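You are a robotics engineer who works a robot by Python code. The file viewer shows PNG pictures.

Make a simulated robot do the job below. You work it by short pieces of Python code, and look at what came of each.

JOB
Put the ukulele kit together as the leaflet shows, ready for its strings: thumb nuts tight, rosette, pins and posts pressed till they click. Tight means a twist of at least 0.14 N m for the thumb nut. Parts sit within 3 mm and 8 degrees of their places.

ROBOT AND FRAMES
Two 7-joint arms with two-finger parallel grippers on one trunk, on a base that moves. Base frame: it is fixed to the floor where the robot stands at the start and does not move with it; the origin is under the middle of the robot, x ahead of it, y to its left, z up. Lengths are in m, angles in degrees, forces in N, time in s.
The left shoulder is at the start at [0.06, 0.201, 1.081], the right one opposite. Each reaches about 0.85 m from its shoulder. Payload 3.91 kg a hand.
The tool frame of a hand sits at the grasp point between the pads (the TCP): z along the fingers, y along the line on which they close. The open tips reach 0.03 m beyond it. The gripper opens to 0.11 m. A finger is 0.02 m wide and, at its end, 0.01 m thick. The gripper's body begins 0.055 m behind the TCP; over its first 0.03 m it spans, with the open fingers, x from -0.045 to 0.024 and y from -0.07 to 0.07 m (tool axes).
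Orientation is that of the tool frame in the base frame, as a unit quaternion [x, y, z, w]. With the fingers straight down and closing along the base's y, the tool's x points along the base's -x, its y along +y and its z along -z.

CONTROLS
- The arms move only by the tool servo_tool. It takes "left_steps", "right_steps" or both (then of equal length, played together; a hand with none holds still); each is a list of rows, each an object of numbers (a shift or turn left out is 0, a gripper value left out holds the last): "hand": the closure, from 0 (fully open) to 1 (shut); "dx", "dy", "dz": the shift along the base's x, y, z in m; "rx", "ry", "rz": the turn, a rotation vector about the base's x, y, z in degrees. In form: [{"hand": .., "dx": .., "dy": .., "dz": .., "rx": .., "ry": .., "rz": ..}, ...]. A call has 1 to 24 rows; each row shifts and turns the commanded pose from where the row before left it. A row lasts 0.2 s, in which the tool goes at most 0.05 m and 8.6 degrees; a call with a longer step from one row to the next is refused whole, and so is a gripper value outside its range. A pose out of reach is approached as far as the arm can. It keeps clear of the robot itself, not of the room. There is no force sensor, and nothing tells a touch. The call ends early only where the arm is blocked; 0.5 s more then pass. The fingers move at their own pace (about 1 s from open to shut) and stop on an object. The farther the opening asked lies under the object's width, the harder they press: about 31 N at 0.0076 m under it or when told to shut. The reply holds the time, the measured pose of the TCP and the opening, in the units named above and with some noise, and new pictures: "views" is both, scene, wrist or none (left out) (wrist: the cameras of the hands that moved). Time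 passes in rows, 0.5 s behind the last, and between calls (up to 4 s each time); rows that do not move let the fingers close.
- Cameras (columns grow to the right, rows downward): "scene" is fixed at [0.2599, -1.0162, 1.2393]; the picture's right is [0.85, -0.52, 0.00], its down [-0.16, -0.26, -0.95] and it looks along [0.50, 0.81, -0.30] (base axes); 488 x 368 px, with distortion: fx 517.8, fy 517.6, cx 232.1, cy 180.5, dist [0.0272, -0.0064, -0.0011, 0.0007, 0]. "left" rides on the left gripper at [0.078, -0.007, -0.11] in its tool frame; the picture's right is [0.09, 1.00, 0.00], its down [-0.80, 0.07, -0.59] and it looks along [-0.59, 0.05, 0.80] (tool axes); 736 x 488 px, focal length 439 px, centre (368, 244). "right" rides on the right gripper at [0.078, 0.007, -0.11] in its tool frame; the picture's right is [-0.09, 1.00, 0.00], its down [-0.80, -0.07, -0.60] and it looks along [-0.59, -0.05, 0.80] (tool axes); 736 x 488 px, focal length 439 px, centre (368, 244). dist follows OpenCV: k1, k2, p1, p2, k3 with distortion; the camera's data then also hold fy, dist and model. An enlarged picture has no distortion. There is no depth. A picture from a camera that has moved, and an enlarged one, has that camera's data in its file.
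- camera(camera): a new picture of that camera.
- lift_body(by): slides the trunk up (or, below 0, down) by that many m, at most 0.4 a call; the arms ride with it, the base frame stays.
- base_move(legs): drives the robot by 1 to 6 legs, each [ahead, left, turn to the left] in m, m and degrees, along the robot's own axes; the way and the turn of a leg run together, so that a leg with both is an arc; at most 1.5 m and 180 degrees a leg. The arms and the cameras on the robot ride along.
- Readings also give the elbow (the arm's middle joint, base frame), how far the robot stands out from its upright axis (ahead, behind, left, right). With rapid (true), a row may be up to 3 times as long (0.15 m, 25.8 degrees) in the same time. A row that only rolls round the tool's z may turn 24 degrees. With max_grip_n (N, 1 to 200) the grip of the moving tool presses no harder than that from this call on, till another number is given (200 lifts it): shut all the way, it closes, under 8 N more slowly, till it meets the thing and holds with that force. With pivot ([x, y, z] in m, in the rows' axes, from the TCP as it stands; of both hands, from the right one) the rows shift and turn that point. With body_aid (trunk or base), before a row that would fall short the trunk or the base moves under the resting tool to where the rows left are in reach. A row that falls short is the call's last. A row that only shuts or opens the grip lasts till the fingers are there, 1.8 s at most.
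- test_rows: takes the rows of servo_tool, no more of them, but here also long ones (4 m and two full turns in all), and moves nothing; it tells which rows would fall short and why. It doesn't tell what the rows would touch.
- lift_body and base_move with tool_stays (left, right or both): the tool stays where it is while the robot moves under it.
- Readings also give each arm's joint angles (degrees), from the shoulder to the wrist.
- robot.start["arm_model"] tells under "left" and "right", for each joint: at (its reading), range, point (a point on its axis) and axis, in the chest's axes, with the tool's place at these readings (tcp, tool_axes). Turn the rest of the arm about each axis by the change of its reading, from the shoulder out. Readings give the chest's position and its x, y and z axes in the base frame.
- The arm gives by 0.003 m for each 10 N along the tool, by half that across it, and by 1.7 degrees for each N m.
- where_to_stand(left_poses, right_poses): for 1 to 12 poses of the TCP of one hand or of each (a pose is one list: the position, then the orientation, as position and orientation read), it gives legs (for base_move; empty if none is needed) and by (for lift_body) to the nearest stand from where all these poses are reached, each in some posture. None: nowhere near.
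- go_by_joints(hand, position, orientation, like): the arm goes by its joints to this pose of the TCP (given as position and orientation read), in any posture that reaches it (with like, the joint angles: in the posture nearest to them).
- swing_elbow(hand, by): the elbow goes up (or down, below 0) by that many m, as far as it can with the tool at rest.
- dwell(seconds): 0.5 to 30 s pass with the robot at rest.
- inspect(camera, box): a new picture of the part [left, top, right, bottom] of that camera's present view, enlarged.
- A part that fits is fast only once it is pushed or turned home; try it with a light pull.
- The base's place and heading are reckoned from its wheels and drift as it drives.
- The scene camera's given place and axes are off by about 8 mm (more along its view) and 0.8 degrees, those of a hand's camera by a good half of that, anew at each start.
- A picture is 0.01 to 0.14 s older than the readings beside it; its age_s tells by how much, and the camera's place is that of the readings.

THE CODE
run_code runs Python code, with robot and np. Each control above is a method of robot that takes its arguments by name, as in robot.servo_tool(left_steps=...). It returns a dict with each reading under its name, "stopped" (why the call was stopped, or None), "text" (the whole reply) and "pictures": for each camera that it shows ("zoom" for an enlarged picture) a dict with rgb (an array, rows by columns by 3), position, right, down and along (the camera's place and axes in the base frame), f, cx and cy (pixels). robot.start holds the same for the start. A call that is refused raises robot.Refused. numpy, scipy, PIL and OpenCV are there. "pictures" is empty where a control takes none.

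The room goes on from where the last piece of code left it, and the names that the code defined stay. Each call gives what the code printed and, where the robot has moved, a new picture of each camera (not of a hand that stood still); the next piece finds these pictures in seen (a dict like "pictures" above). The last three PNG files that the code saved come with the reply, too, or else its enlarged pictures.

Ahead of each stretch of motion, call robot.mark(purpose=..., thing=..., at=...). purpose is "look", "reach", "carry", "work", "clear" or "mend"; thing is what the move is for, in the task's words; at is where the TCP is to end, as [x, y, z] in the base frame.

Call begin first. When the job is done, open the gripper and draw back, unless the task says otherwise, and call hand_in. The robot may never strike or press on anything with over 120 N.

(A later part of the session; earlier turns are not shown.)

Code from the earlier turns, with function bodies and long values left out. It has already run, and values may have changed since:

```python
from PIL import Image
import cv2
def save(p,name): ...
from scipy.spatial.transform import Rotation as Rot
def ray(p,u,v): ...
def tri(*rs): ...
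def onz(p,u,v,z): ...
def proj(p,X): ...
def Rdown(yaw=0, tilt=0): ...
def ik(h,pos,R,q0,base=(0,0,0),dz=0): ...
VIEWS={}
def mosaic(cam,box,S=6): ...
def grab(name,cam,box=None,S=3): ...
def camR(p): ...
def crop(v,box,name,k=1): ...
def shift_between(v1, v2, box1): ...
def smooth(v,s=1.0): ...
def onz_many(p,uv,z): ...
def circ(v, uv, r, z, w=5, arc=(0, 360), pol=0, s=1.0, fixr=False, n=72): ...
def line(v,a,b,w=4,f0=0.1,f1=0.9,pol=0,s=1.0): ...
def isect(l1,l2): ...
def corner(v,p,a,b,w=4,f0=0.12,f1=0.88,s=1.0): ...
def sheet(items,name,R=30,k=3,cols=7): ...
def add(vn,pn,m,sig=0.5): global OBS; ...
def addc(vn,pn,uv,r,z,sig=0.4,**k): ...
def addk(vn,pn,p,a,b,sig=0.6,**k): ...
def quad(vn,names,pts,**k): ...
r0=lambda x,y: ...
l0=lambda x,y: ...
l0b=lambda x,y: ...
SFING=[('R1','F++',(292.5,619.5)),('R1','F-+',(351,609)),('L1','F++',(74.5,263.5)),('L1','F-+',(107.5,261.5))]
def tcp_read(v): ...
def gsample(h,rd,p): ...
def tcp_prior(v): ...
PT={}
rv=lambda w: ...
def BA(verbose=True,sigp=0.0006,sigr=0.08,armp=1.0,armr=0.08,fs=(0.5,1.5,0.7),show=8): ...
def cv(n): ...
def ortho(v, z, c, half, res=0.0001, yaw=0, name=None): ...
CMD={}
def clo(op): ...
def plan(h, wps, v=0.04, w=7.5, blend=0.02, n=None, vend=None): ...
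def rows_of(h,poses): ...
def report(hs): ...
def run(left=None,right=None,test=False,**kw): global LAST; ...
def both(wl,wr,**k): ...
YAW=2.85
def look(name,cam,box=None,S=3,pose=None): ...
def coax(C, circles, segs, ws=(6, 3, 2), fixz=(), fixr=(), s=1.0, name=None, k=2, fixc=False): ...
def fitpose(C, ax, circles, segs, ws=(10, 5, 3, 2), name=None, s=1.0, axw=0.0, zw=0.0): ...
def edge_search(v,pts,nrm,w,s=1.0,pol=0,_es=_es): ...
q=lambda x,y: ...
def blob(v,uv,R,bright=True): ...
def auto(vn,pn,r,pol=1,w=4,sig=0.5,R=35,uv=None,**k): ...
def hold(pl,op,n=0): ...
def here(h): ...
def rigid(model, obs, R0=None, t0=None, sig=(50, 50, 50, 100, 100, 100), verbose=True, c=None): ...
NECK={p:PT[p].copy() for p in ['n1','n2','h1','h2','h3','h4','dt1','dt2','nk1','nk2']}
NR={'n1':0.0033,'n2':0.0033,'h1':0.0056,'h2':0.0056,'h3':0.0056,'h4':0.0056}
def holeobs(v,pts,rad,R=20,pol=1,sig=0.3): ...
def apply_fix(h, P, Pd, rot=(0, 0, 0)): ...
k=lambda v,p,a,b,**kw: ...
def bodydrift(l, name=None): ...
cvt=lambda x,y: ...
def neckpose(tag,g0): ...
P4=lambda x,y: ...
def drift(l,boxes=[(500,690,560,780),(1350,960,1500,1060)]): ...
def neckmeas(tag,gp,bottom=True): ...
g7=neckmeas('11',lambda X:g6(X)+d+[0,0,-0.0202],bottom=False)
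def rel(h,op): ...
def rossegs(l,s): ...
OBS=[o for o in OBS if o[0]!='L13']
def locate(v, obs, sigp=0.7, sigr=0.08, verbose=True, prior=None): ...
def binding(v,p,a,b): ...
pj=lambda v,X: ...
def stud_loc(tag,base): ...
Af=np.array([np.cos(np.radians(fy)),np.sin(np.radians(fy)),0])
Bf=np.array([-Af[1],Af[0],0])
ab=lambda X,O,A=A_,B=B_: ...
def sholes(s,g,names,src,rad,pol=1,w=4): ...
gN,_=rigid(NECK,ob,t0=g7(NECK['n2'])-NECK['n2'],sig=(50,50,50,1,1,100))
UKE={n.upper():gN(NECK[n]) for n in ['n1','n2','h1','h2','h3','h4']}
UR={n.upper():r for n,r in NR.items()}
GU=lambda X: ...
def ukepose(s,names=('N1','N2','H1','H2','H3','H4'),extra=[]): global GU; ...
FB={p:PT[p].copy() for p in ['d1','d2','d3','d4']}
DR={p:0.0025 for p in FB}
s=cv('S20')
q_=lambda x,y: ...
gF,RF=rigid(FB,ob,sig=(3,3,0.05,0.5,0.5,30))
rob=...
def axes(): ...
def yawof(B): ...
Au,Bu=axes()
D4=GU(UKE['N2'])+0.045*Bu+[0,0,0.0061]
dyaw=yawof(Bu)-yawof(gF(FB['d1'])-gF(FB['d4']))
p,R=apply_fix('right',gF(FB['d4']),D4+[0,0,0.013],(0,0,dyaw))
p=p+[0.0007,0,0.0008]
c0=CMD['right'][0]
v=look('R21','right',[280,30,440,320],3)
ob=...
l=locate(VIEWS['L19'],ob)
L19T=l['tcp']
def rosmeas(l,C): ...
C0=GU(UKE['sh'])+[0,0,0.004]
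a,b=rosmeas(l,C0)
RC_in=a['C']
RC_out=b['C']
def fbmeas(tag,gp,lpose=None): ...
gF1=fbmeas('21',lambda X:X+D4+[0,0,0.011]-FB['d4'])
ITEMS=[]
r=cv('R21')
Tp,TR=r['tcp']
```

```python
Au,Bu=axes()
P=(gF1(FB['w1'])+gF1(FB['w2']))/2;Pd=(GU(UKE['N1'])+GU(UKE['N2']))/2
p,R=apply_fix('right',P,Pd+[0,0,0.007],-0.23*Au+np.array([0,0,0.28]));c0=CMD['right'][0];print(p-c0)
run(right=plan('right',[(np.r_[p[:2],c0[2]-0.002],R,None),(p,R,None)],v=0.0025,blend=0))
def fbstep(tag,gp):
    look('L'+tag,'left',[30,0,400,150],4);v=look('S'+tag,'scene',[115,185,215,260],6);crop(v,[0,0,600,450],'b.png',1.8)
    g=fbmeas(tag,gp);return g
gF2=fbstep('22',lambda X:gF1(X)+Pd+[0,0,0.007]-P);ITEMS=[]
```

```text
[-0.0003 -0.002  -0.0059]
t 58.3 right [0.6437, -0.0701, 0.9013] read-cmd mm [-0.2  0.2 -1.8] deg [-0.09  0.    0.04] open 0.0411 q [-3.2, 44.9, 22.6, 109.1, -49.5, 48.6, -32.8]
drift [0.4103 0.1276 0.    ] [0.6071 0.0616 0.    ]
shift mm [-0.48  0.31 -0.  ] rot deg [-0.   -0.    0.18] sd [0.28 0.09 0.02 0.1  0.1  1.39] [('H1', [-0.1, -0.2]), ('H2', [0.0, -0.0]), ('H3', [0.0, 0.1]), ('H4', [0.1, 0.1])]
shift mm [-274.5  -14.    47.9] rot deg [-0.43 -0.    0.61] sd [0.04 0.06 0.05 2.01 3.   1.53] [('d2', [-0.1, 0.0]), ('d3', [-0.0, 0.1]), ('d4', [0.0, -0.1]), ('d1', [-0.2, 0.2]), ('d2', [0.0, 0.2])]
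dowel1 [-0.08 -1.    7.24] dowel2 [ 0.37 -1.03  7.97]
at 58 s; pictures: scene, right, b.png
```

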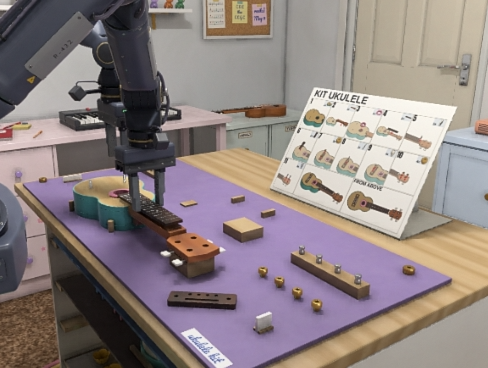

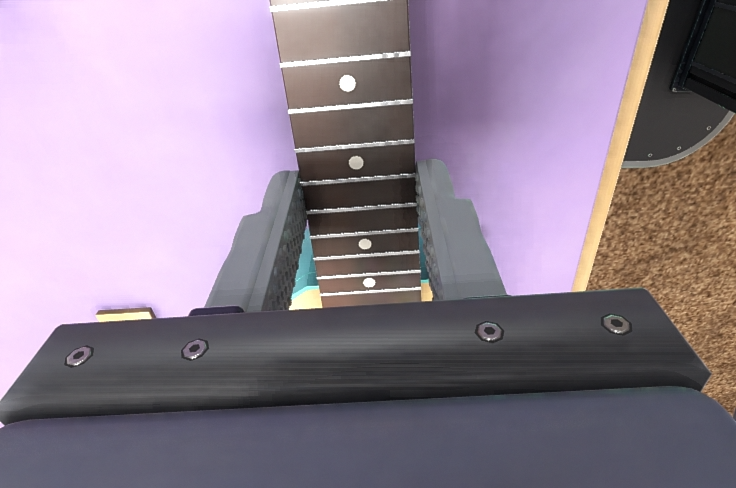

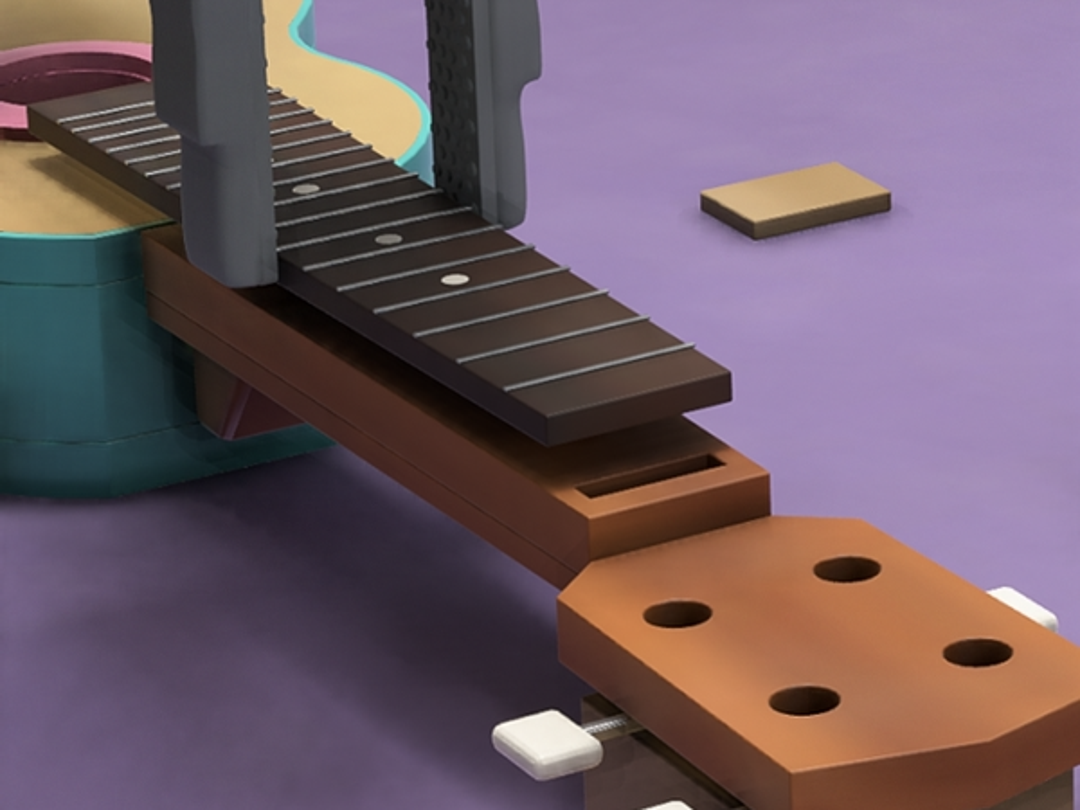

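```python
def inhand(tag,g):
    r=cv(look('R'+tag,'right',[300,50,420,310],3));Tp,TR=r['tcp'];out=[]
    for p_,xx in zip(['d1','d2','d3','d4'],[-0.0424,-0.0221,0.0131,0.0401]):
        X=Tp+TR@[xx,0,0.0254];m=circ(r,blob(r,proj(r,X),40),0.0025,X[2],w=4,pol=-1);out.append(((m['uv']-[r['cx'],r['cy']])).round(1).tolist())
    print(out)
r=cv('R21');print([(circ(r,blob(r,proj(r,gF1(FB[p_])),40),0.0025,0.881,w=4,pol=-1)['uv']-[r['cx'],r['cy']]).round(1).tolist() for p_ in ['d1','d2','d3','d4']])
inhand('22',gF2)
c0=CMD['right'][0];d=0.0005*Bu+[0,0,-0.003];R=Rot.from_rotvec(np.radians(0.15*Au+[0,0,-0.1]))*CMD['right'][1]
run(right=[(c0+0.0005*Bu+[0,0,-0.0005],R,CMD['right'][2]),(c0+d*[1,1,0.6],R,CMD['right'][2]),(c0+d,R,CMD['right'][2])])
gF3=fbstep('23',lambda X:gF2(X)+d);ITEMS=[];inhand('23',gF3)
```

```text
[[3.3, 115.8], [-9.3, -0.0], [-35.9, -243.9], [-61.8, -482.1]]
[[3.3, 115.8], [-9.4, 0.0], [-35.9, -243.8], [-61.9, -482.0]]
t 59.3 right [0.6437, -0.0695, 0.8984] read-cmd mm [-0.2  0.3 -1.7] deg [ 0.01 -0.24  0.14] open 0.0411 q [-3.2, 45.2, 22.3, 109.3, -50.0, 47.6, -32.3]
drift [0.3433 0.0845 0.    ] [0.5635 0.0729 0.    ]
shift mm [-0.51  0.87 -0.  ] rot deg [-0.   -0.    0.19] sd [0.28 0.09 0.02 0.1  0.1  1.39] [('H1', [-0.1, -0.2]), ('H2', [-0.0, -0.0]), ('H3', [0.0, 0.1]), ('H4', [0.1, 0.1])]
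shift mm [-274.73  -12.96   44.22] rot deg [-0.06 -0.    0.59] sd [0.04 0.06 0.05 2.02 3.   1.53] [('d2', [-0.1, 0.1]), ('d3', [0.0, -0.0]), ('d4', [-0.0, -0.0]), ('d1', [-0.2, 0.2]), ('d2', [0.1, 0.2])]
dowel1 [-0.24 -0.45  3.68] dowel2 [ 0.14 -0.49  3.7 ]
[[3.3, 115.8], [-9.4, 0.0], [-35.9, -243.8], [-61.9, -482.0]]
at 59 s; pictures: scene, right, b.png
```

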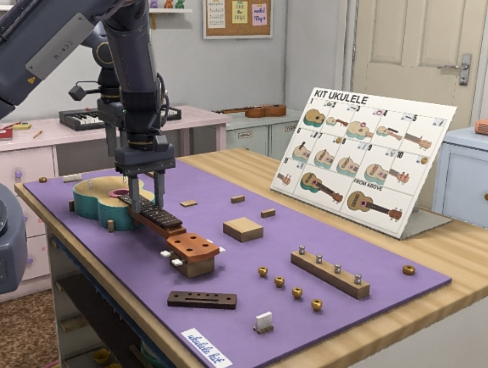

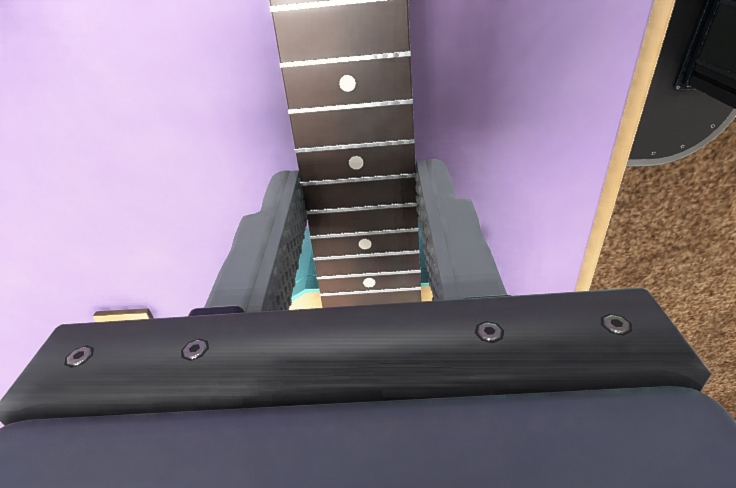

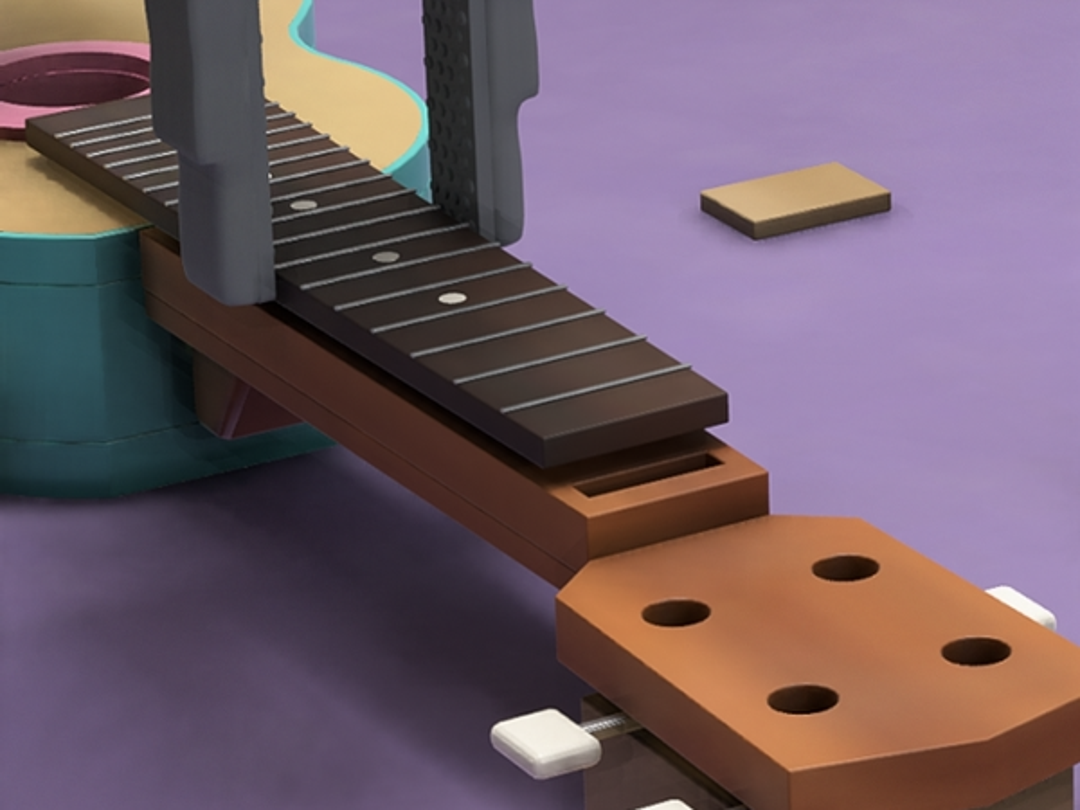

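```python
c0=CMD['right'][0];d=-0.0003*Bu+[0,0,-0.0062]
run(right=plan('right',[(c0+d,None,None)],v=0.003))
gF4=fbstep('24',lambda X:gF3(X)+[0,0,-0.0037]);ITEMS=[];inhand('24',gF4)
```

```text
t 60.2 right [0.642, -0.0694, 0.8941] read-cmd mm [-1.9  0.7  0.2] deg [ 0.08 -0.16  0.14] open 0.0411 q [-3.1, 45.6, 22.0, 109.4, -50.4, 47.1, -32.1]
drift [0.3829 0.06   0.    ] [0.5669 0.0345 0.    ]
shift mm [-0.54  0.95 -0.  ] rot deg [-0.  -0.   0.2] sd [0.28 0.09 0.02 0.1  0.1  1.4 ] [('H1', [-0.1, -0.2]), ('H2', [-0.0, -0.0]), ('H3', [0.0, 0.1]), ('H4', [0.1, 0.1])]
shift mm [-274.96  -13.15   40.92] rot deg [0.05 0.   0.61] sd [0.04 0.06 0.05 2.03 3.   1.53] [('d2', [-0.1, 0.1]), ('d3', [-0.1, 0.0]), ('d4', [0.0, -0.0]), ('d1', [-0.1, 0.2]), ('d2', [-0.0, 0.2])]
dowel1 [-0.46 -0.71  0.42] dowel2 [-0.04 -0.74  0.22]
[[3.3, 116.0], [-9.4, 0.1], [-35.9, -243.9], [-61.9, -482.2]]
at 60 s; pictures: scene, right, b.png
```

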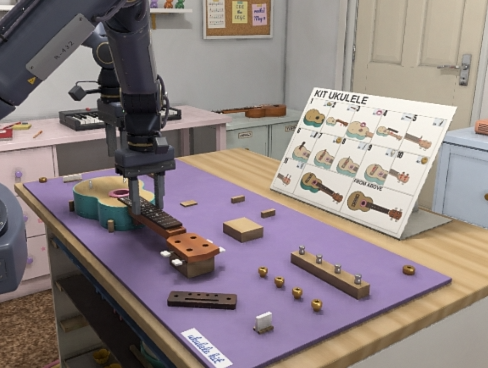

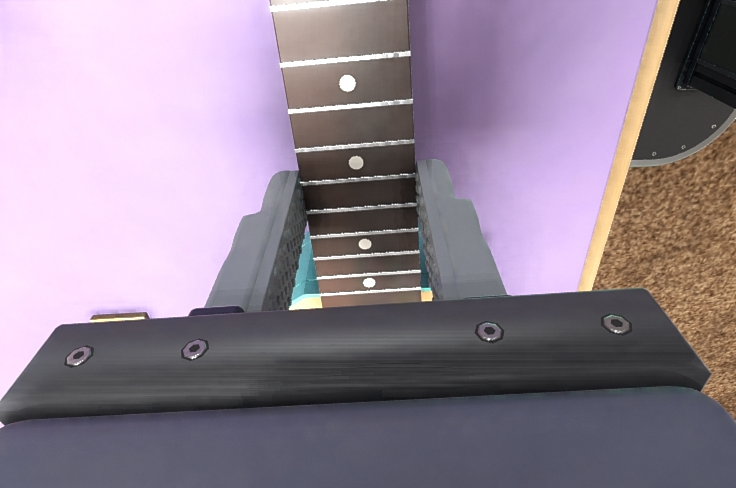

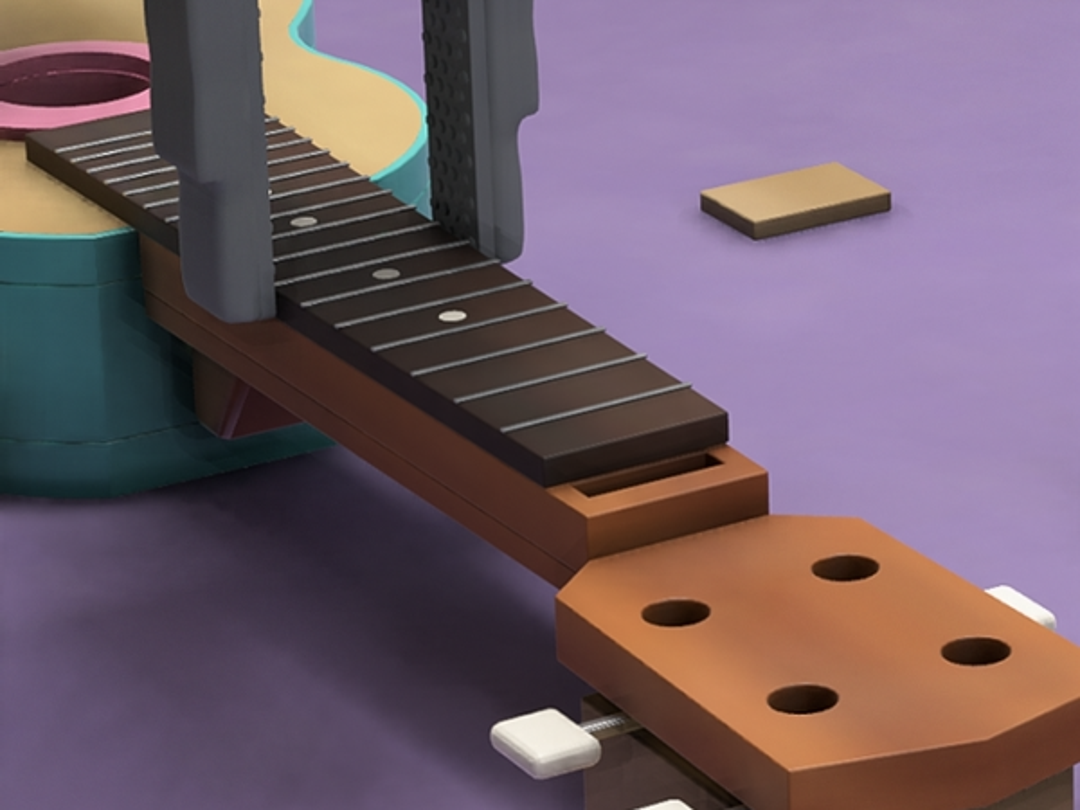

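```python
r1=cv('R1');m3c=cv('m3')
NC=[tri(ray(r1,*a),ray(m3c,*b)) for a,b in [((793,525),(601.5,491)),((799,596),(687,459.5)),((781,598),(700,467)),((775,527),(615,499))]]
for x in NC: print(x)
NT=np.mean([x[0] for x in NC],0);print(NT,np.degrees(np.arctan2(*(NC[1][0]+NC[2][0]-NC[0][0]-NC[3][0])[1::-1])))
def with_release(h,op,wps,dz=0.0,wait=1,**kw):
    c0,R,_=CMD[h];pl0=[(c0+[0,0,dz],R,CMD[h][2])] if dz else []
    pl0+=[(c0+[0,0,dz],R,clo(op))]*wait
    old=CMD[h];CMD[h]=list(pl0[-1]);pl=plan(h,wps,**kw);CMD[h]=old
    return pl0,pl
c0=CMD['right'][0]
hov=NT+[0,0,0.031+0.018]
pl0,pl=with_release('right',0.054,[(c0+[0,0,0.035],None,None),([0.645,-0.40,0.93],Rdown(10),0.028),(hov+[0,0,0.02],Rdown(YAW),None),(hov+[0,0,0.002],None,None)],dz=0.0025,blend=0.03)
robot.mark(purpose='clear',thing='fretboard',at=(c0+[0,0,0.035]).tolist())
run(right=pl0,max_grip_n=200)
robot.mark(purpose='reach',thing='nut',at=(NT+[0,0,0.025]).tolist())
run(right=pl)
v=look('R25','right',[250,50,490,250],5);save(v,'a.png')
v=look('S25','scene',[235,255,305,345],6);crop(v,[0,0,420,540],'b.png',2)
v=look('S25b','scene',[105,185,225,275],6);crop(v,[0,0,720,540],'c.png',1.8)
```

```text
(array([ 0.6359, -0.4721,  0.8327]), [0.36, 0.36])
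(array([ 0.662 , -0.4707,  0.8322]), [0.28, 0.28])
(array([ 0.6616, -0.4767,  0.8334]), [0.29, 0.29])
(array([ 0.6358, -0.4778,  0.8335]), [0.46, 0.46])
[ 0.6488 -0.4743  0.8329] 2.7421675584925524
t 61.1 right [0.6421, -0.0689, 0.8937] read-cmd mm [-1.8  1.2 -2.7] deg [ 0.08  0.   -0.02] open 0.0536 q [-3.1, 45.8, 22.1, 109.2, -50.1, 47.3, -32.3]
t 65.4 right [0.6499, -0.4729, 0.8823] read-cmd mm [ 1.1  1.4 -1.6] deg [ 0.12 -0.11  0.13] open 0.028 q [38.1, 33.9, 4.1, 92.7, -26.7, 44.6, -20.3]
at 65 s; pictures: scene, right, a.png, b.png, c.png
```

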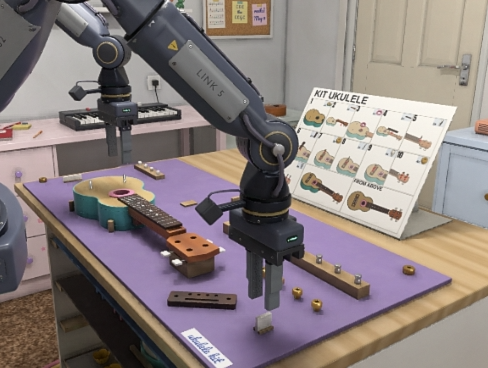

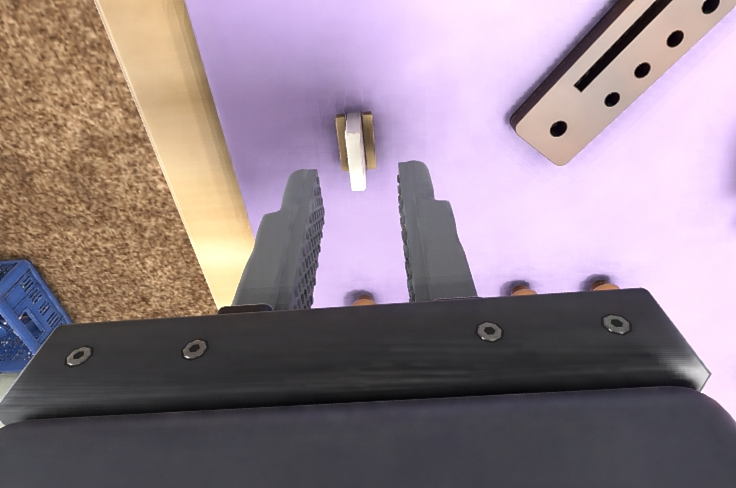

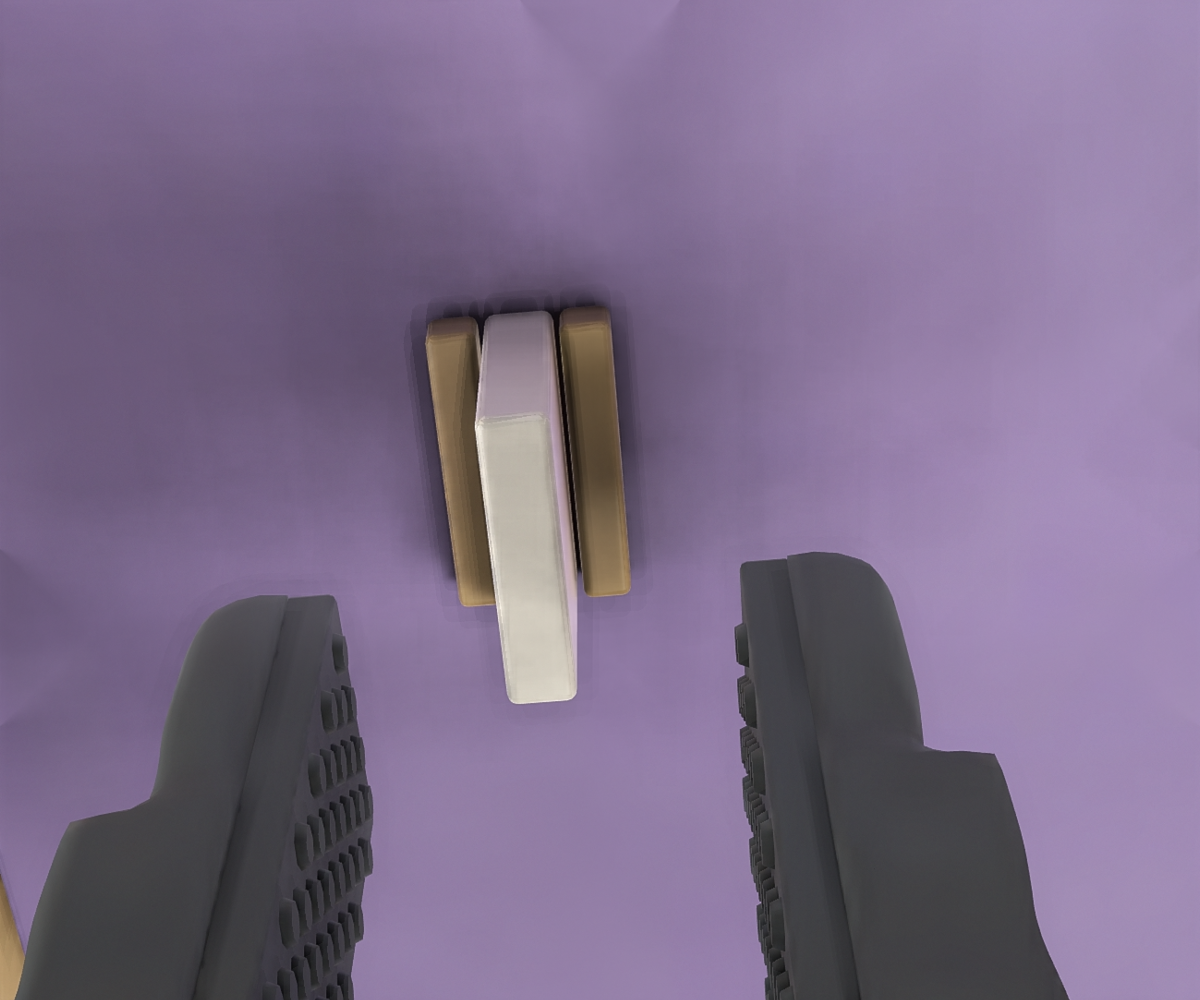

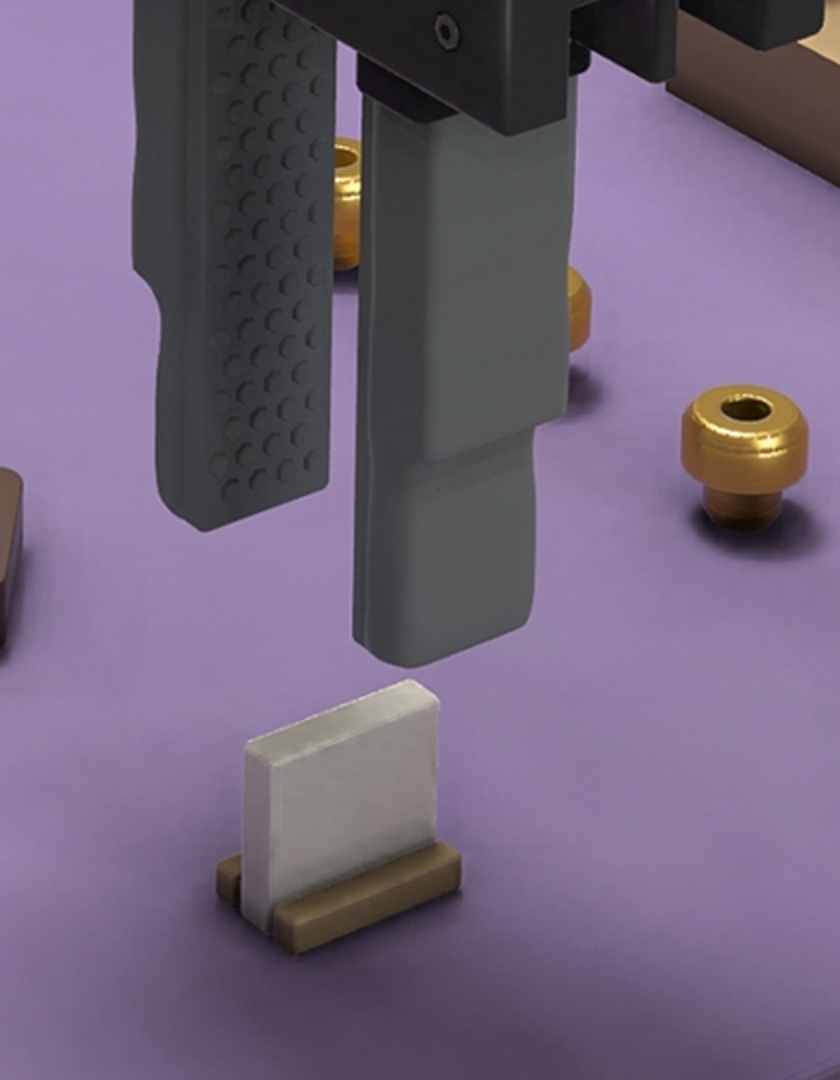

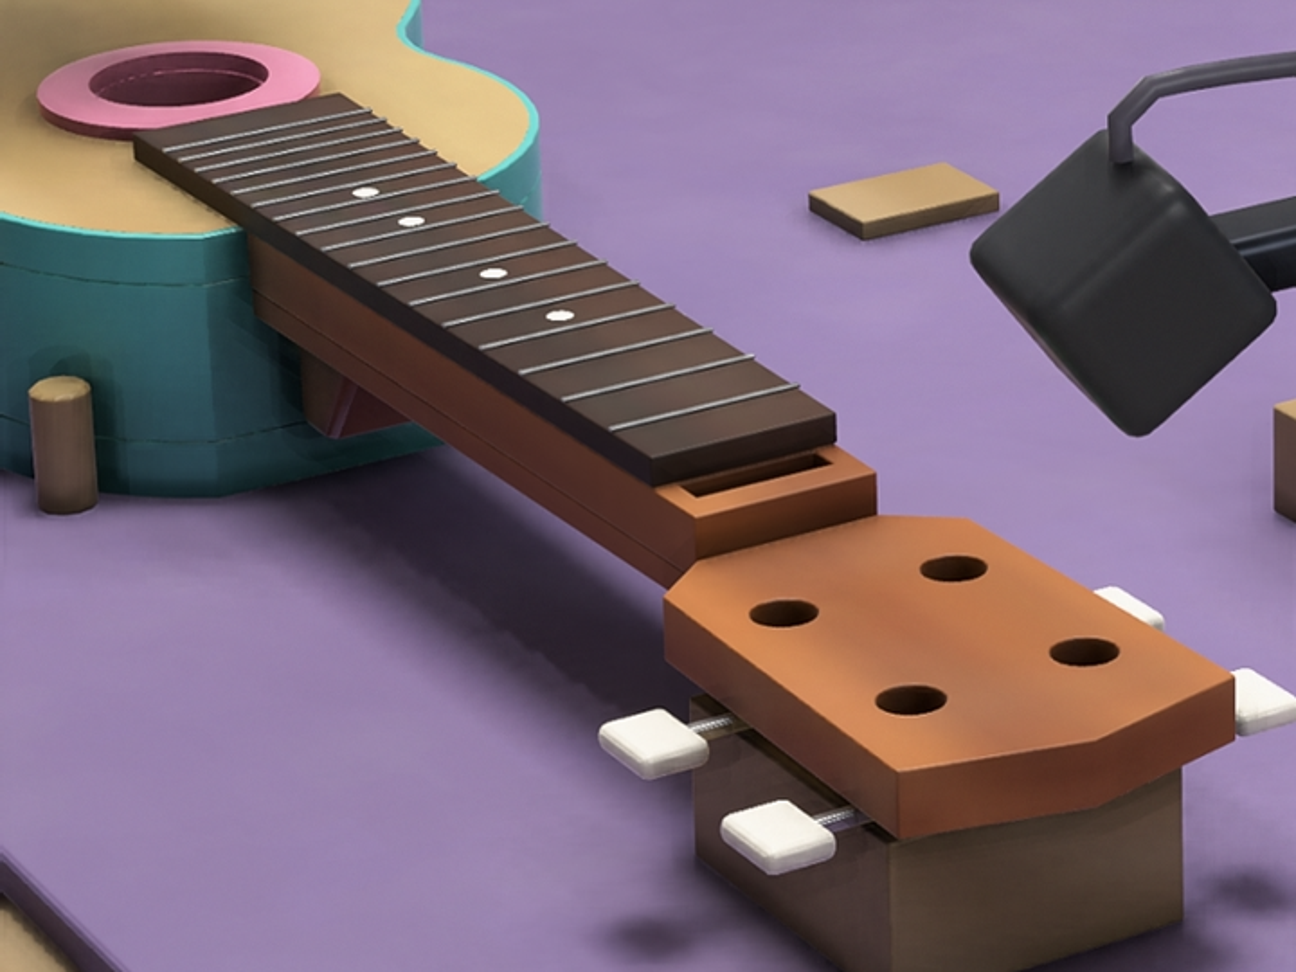

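```python
v=look('R25b','right',[530,0,736,150],4,pose='R25')
for p_,r_ in [('bB',0.0035),('p1',0.003),('p2',0.003),('p3',0.003)]:
    if p_!='p1': auto('R25b',p_,r_,R=45)
PT['p4']=onz(cv('m3'),*[o for o in OBS if o[:2]==('m3','p4')][0][2],PT['p3'][2]);auto('R25b','p4',0.003,R=45)
addk('R25','F+-',(335,595),(372,800),(290,597),f0=0.25,f1=0.8,w=3) if False else None
SFING.append(('R25','F++',np.array([204,532])/2,'S25'));SFING.append(('R25','F-+',np.array([328,488])/2,'S25'))
ITEMS=[];sd=BA(sigp=0.0008,show=2)
r=cv('R25');s=cv('S25');print(r['tcp'][0],CMD['right'][0])
def edgefit(model,segs,g0,sig=(5,5,5,50,50,50),ws=(6,3,2),name=None,c=None,n=14,verbose=True,s_=1.0):
    # model {name:xyz} at rest; segs [(view,a,b,f0,f1,pol,wt)]; g0=(R,t): X=R@(m-c)+t
    c=np.zeros(3) if c is None else c;R0,t0=g0;x=np.zeros(6)
    G=lambda x:(lambda X,R=rv(x[3:])@R0,t=t0+x[:3]*1e-3:(np.asarray(X)-c)@R.T+t)
    for w in ws:
        g=G(x);data=[]
        for v,a,b,f0,f1,pol,wt in segs:
            M=model[a]+np.outer(np.linspace(f0,f1,n),model[b]-model[a]);p=proj(v,g(M));d=p[-1]-p[0];d/=np.linalg.norm(d);nr=np.tile([d[1],-d[0]],(n,1))
            sc=1 if v['cam']!='scene' else 0.4
            e,gr=edge_search(v,p,nr,max(2,w*sc),s_,pol);data.append((v,M,nr,e,wt*np.minimum(gr/np.median(gr),1)))
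        f=lambda x:[((proj(v,G(x)(M))-e)*nr).sum(1)*wt for v,M,nr,e,wt in data]
        for it in range(6):
            rr=np.concatenate(f(x));ww=1/np.sqrt(1+(rr/ (3.0 if it<2 else 1.0))**2);F=lambda y:np.r_[np.concatenate(f(y))*ww*0.5,y/np.array(sig)]
            r0=F(x);J=np.stack([(F(x+np.eye(6)[i]*1e-3)-r0)/1e-3 for i in range(6)],1);x=x-np.linalg.lstsq(J,r0,rcond=None)[0]
    g=G(x);R=rv(x[3:])@R0
    if verbose: print('t',g(c),'rot',np.degrees(Rot.from_matrix(R).as_rotvec()).round(2),'sd',np.sqrt(np.diag(np.linalg.inv(J.T@J))).round(2),[round(float(np.median(o)),1) for o in f(x)])
    if name:
        tiles=[];done=[]
        for v,*_ in data:
            if any(v is d for d in done): continue
            done.append(v);E=np.concatenate([d[3] for d in data if d[0] is v]);cur=proj(v,g(np.array(list(model.values()))));lo=cur.min(0);hi=cur.max(0);cc=(lo+hi)/2;kk=640/(max(hi-lo)*1.5)
            M=np.array([[kk,0,320-kk*cc[0]],[0,kk,320-kk*cc[1]]]);t=cv2.warpAffine(v['rgb'],M,(640,640),flags=cv2.INTER_CUBIC)
            for q in E: cv2.circle(t,tuple(int(round(a)) for a in M@[*q,1]),1,(0,255,0),-1)
            for q in cur: cv2.drawMarker(t,tuple(int(round(a)) for a in M@[*q,1]),(255,0,0),cv2.MARKER_CROSS,7,1)
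            tiles.append(t)
        Image.fromarray(np.hstack(tiles)).save(name)
    return R,g(c)
def boxmodel(L,W,H): return {('n' if i<0 else 'f')+('r' if j<0 else 'l')+('b' if k_==0 else 't'):np.array([i*L/2,j*W/2,k_*H]) for i in(-1,1) for j in(-1,1) for k_ in(0,1)}
NUT=boxmodel(0.0259,0.0059,0.024)
Rz=lambda a:Rot.from_euler('z',a,degrees=True).as_matrix()
segs=[(r,'nrb','nlb',.25,.75,0,1),(r,'frt','flt',.25,.75,0,1),(r,'nrt','frt',.1,.9,0,1),(r,'nlb','flb',.1,.9,0,0.3),(r,'nrb','nrt',.3,.9,0,0.5),(r,'flb','flt',.3,.9,0,0.5),
      (s,'nlt','flt',.1,.9,0,2),(s,'nlb','nlt',.3,.9,0,2),(s,'frb','frt',.35,.9,0,2),(s,'flt','frt',.2,.8,0,2),(s,'nlb','nrb',.2,.8,0,2)]
gN_=edgefit(NUT,segs,(Rz(YAW),NT-[0,0,0.024]),sig=(3,3,1,20,10,20),ws=(12,5,3),name='a.png')
r3=cv('R3');print('slot',[ab(onz(r3,*q_,0.8563),onz(r3,517,481,0.8563)) for q_ in [(330,160),(627,132),(632,215),(343,240)]],[ab(onz(r3,357,208,z_),onz(r3,517,481,0.8563)) for z_ in [0.8463,0.8443,0.8423]])
```

```text
d mm [-1.05 -0.45  0.  ] R25b bB d=7.19 rms 0.23 [ 0.6417 -0.3887  0.8191]
   d mm [-0.89 -0.58  0.  ] R25b p2 d=6.02 rms 0.35 [ 0.6077 -0.3528  0.8191]
   d mm [-0.92 -0.55  0.  ] R25b p3 d=6.02 rms 0.31 [ 0.6188 -0.3613  0.8191]
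   d mm [-0.92 -0.51  0.  ] R25b p4 d=6.02 rms 0.30 [ 0.6299 -0.3697  0.8191]
chi2 47.3 197 it 3
scene [ 4.89  8.94 -2.15  5.93 -5.3  -6.93] [1.4 1.6 1.4 0.9 1.2 1. ]
left [ -3.16   2.79  -3.24   1.04 -10.76   1.01] [0.4 0.4 0.8 2.2 2.2 1.5]
right [ 2.12  2.99 -5.52 -3.05  3.75 -3.57] [0.3 0.3 0.8 1.5 1.5 1.2]
odo/finger [-1.64  0.75  1.46 -0.36  0.55  0.26] [0.9 1.2 1.4 0.1 0.1 0.7]
armL [ 0.23 -0.13 -0.15 -0.07 -0.3  -0.24] [0.8 0.8 0.8 1.3 1.4 1.2]
armR [-0.31 -0.01  0.18 -0.14 -0.21  0.02] [0.8 0.8 0.8 1.2 1.2 1.1]
R12 [ 0.65 -0.21 -0.27 -0.13 -0.12  0.01]
R25 [0.53 0.15 0.42 0.28 0.16 0.26]
[('m1', 'bd2', [-0.2, -2.1]), ('m1', 'bc1', [-0.2, -1.8]), ('m1', 'bd1', [-1.1, -1.2]), ('R12', 'F++', [2.6, -0.4])]
[ 0.6492 -0.4725  0.8834] [ 0.6488 -0.4743  0.8839]
t [ 0.6491 -0.4743  0.8085] rot [ 0.16 -1.52  2.99] sd [0.09 0.12 0.09 5.65 5.57 4.6 ] [1.2, -0.8, 0.1, -0.0, -0.5, 0.3, -0.8, 2.8, -2.7, -0.4, 1.6]
slot [array([ 13.32, -32.57,   0.  ]), array([-13.32, -32.59,   0.  ]), array([-13.36, -25.48,   0.  ]), array([ 13.45, -25.58,   0.  ])] [array([ 13.36, -25.82, -10.  ]), array([ 13.7 , -25.33, -12.  ]), array([ 14.04, -24.84, -14.  ])]
at 65 s; pictures: a.png
```

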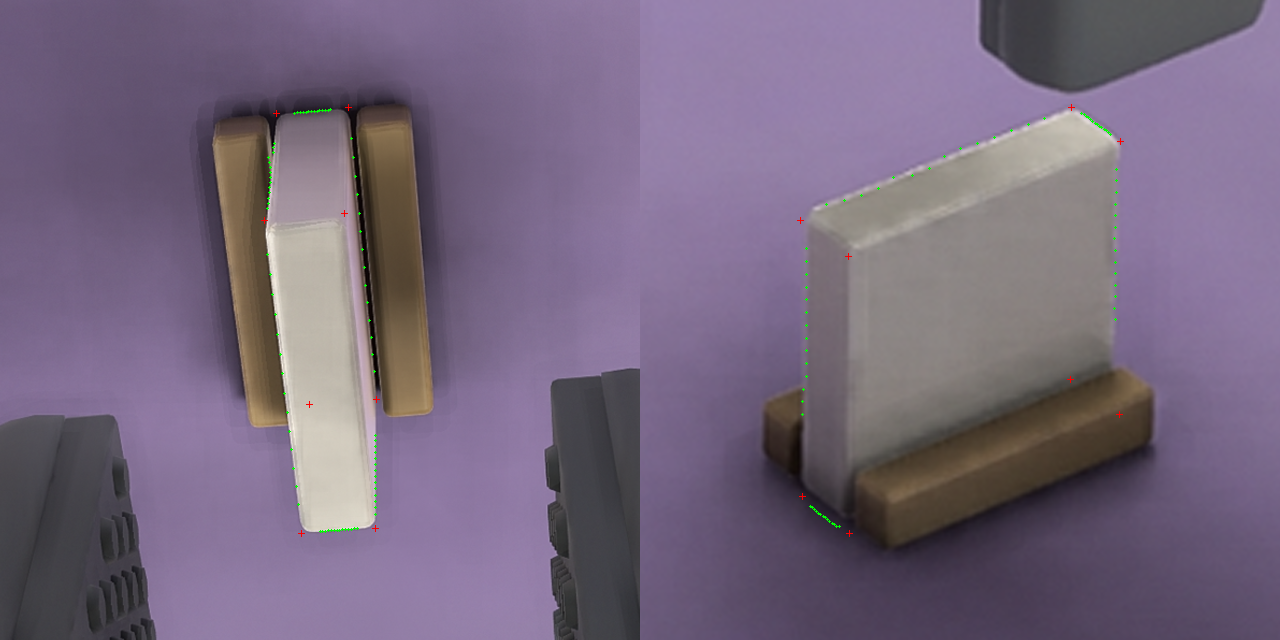

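```python
tg=CMD['right'][0]+np.array([0.6490,-0.4743,0.8575])-r['tcp'][0]
robot.mark(purpose='reach',thing='nut',at=tg.tolist())
pl=plan('right',[(tg+[0,0,0.01],None,0.016),(tg,None,0.016)],v=0.012,blend=0.006)
run(right=hold(pl,0.0,1))
v=look('R26','right',[300,110,420,240],6);save(v,'a.png')
v=look('S26','scene',[240,290,290,340],6);crop(v,[0,0,300,300],'b.png',3)
```

```text
t 67.3 right [0.6481, -0.4768, 0.8551] read-cmd mm [-0.6 -0.7 -2.9] deg [0.34 0.01 0.13] open 0.005 q [38.8, 37.3, 3.3, 92.1, -27.3, 41.7, -20.3]
at 67 s; pictures: scene, right, a.png, b.png
```

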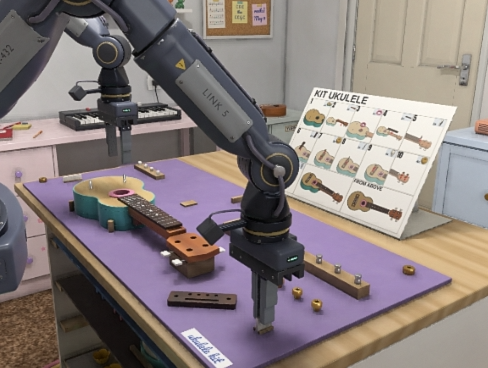

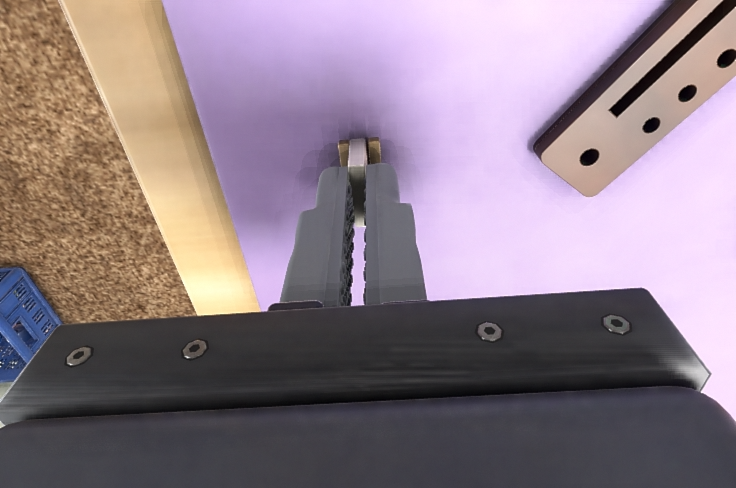

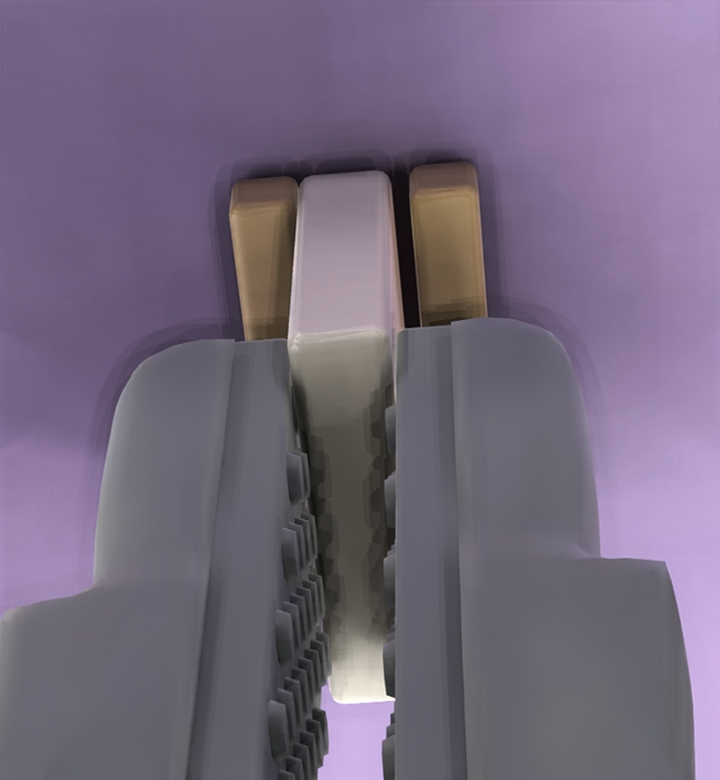

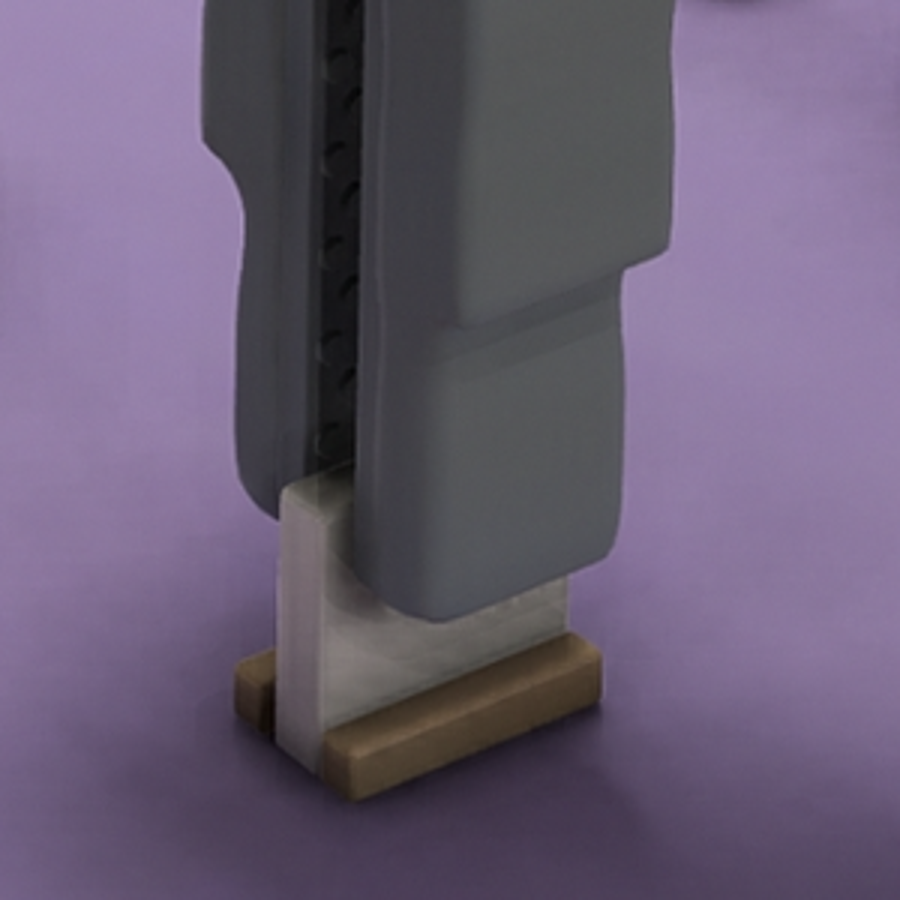

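```python
def obs_holes(w,pts,rad,pol=1,R=45,sig=0.8,wd=4):
    out=[]
    for n,X in pts.items():
        uv=proj(w,X)
        if not(R*0.6<uv[0]<w['rgb'].shape[1]-R*0.6 and R*0.6<uv[1]<w['rgb'].shape[0]-R*0.6): continue
        m=circ(w,blob(w,uv,R,pol<0),rad[n],X[2],w=wd,pol=pol)
        if m['rms']<0.8 and abs(m['r']-rad[n])<0.0004: out.append((w,X,m['uv'],sig))
        else: print('skip',n,round(m['rms'],2),round(m['r']*2000,2))
    return out
BRR={'bA':0.0036,'bB':0.0036,'p1':0.003,'p2':0.003,'p3':0.003,'p4':0.003}
w=cv(look('R26b','right',[560,60,736,190],4,pose='R26'))
r=locate(VIEWS['R26'],obs_holes(w,{p_:PT[p_] for p_ in ['bB','p3','p4']},BRR));s=cv('S26')
bv=0.0002
def bevelbox(L,W,H,b=0.00015): 
    m=boxmodel(L-2*b,W-2*b,H-2*b);return {k_:x+[0,0,b] for k_,x in m.items()}
NUT=bevelbox(0.026,0.006,0.0238)
segs=[(r,'nrb','nlb',.25,.75,0,1),(r,'frt','flt',.3,.7,0,1),(r,'nrb','nrt',.2,.9,0,0.7),(r,'nrt','nlt',.25,.75,0,0.3),
      (s,'nlb','nlt',.3,.8,0,2),(s,'frb','frt',.35,.55,0,2),(s,'nlt','flt',.03,.15,0,1)]
Rn_,tn_=edgefit(NUT,segs,(r['tcp'][1]@Rdown(0).as_matrix().T,np.array([0.6491,-0.4749,0.809])),sig=(3,3,0.2,3,5,3),ws=(10,5,3),name='a.png')
Tp,TR=r['tcp'];NUT_T=(TR.T@Rn_,TR.T@(tn_-Tp));print(NUT_T[1]*1000)
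ukepose(cv('S25b'),('H1','H2','H3','H4'));Au,Bu=axes()
s=cv('S25b')
for n in ['d1','d2','d3','d4']:
    X=gF4(FB[n]);m=circ(s,blob(s,proj(s,X),9),0.0025,0.8696,w=2,pol=-1);print(n,ab(m['C'],GU(UKE['N2']),Au,Bu))
```

```text
tcp [ 0.6485 -0.4751  0.8567] corr [0.14 0.12 0.84 0.38 0.07 0.  ] tcp-cmd [-0.17  1.04 -1.34] res [[-0.1, 0.2], [0.3, -0.2], [-0.2, 0.1]]
t [ 0.6488 -0.4747  0.8089] rot [ 0.31 -0.11  3.01] sd [0.06 0.07 0.11 2.87 3.8  2.91] [0.3, -2.1, 0.1, 1.1, 0.3, -0.1, -0.4]
[-0.3191  0.069  47.7363]
shift mm [-0.74  0.73 -0.  ] rot deg [-0.    0.    0.17] sd [0.28 0.09 0.02 0.1  0.1  1.39] [('H1', [0.0, -0.1]), ('H2', [-0.0, -0.0]), ('H3', [0.0, 0.1]), ('H4', [-0.0, -0.0])]
d1 [ -0.23 127.64   6.28]
d2 [ -0.13 107.5    6.28]
d3 [-0.03 72.36  6.28]
d4 [ 0.03 45.15  6.28]
at 67 s; pictures: a.png
```

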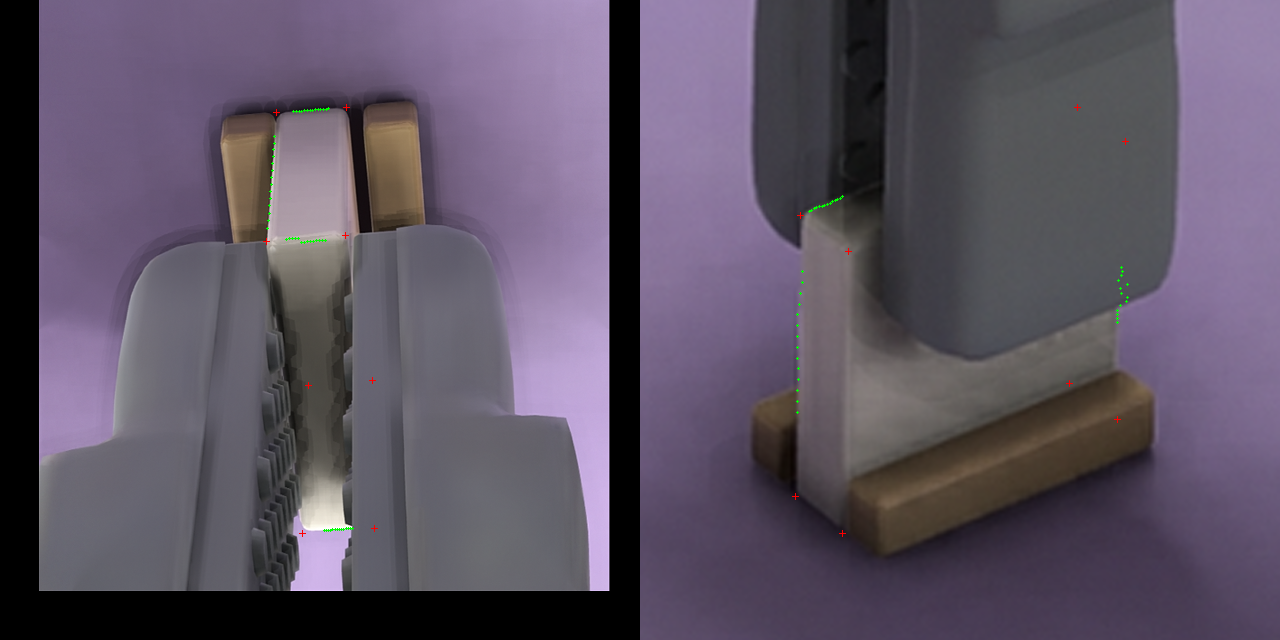

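```python
UKE['NS']=UKE['N2']-0.02905*(UKE['N1']-UKE['N2'])/np.linalg.norm(UKE['N1']-UKE['N2'])
def goal(h,T,part,Pd,Rd):
    # T=(p,R) true tool pose now; part=(R,t) in tool; command that brings the part to (Pd,Rd)
    Rt=Rd@part[0].T;pt=Pd-Rt@part[1]
    return CMD[h][0]+pt-T[0],Rot.from_matrix(Rt@T[1].T)*CMD[h][1]
p,R=goal('right',r['tcp'],NUT_T,GU(UKE['NS'])+[0,0,0.004],Rz(yawof(Bu)));print(p,np.degrees((R*Rdown(0).inv()).as_rotvec()))
c0=CMD['right'][0]
robot.mark(purpose='carry',thing='nut',at=(p-[0,0,0.015]).tolist())
run(right=plan('right',[(c0+[0,0,0.04],None,None),([p[0],-0.33,0.94],R,None),(p+[0,-0.005,0.025],R,None),(p,R,None)],v=0.035,blend=0.02))
v=look('R27','right',[130,70,440,250],5);save(v,'a.png')
v=look('S27','scene',[150,205,215,262],6);crop(v,[0,0,390,342],'b.png',3)
```

```text
[ 0.6499 -0.1835  0.9164] [-0.3098  0.1068  2.9674]
t 70.7 right [0.6486, -0.1832, 0.916] read-cmd mm [-1.3  0.3 -0.4] deg [-0.15 -0.11 -0.1 ] open 0.005 q [-0.2, 32.9, 6.0, 112.8, -36.4, 42.5, 31.2]
at 71 s; pictures: scene, right, a.png, b.png
```

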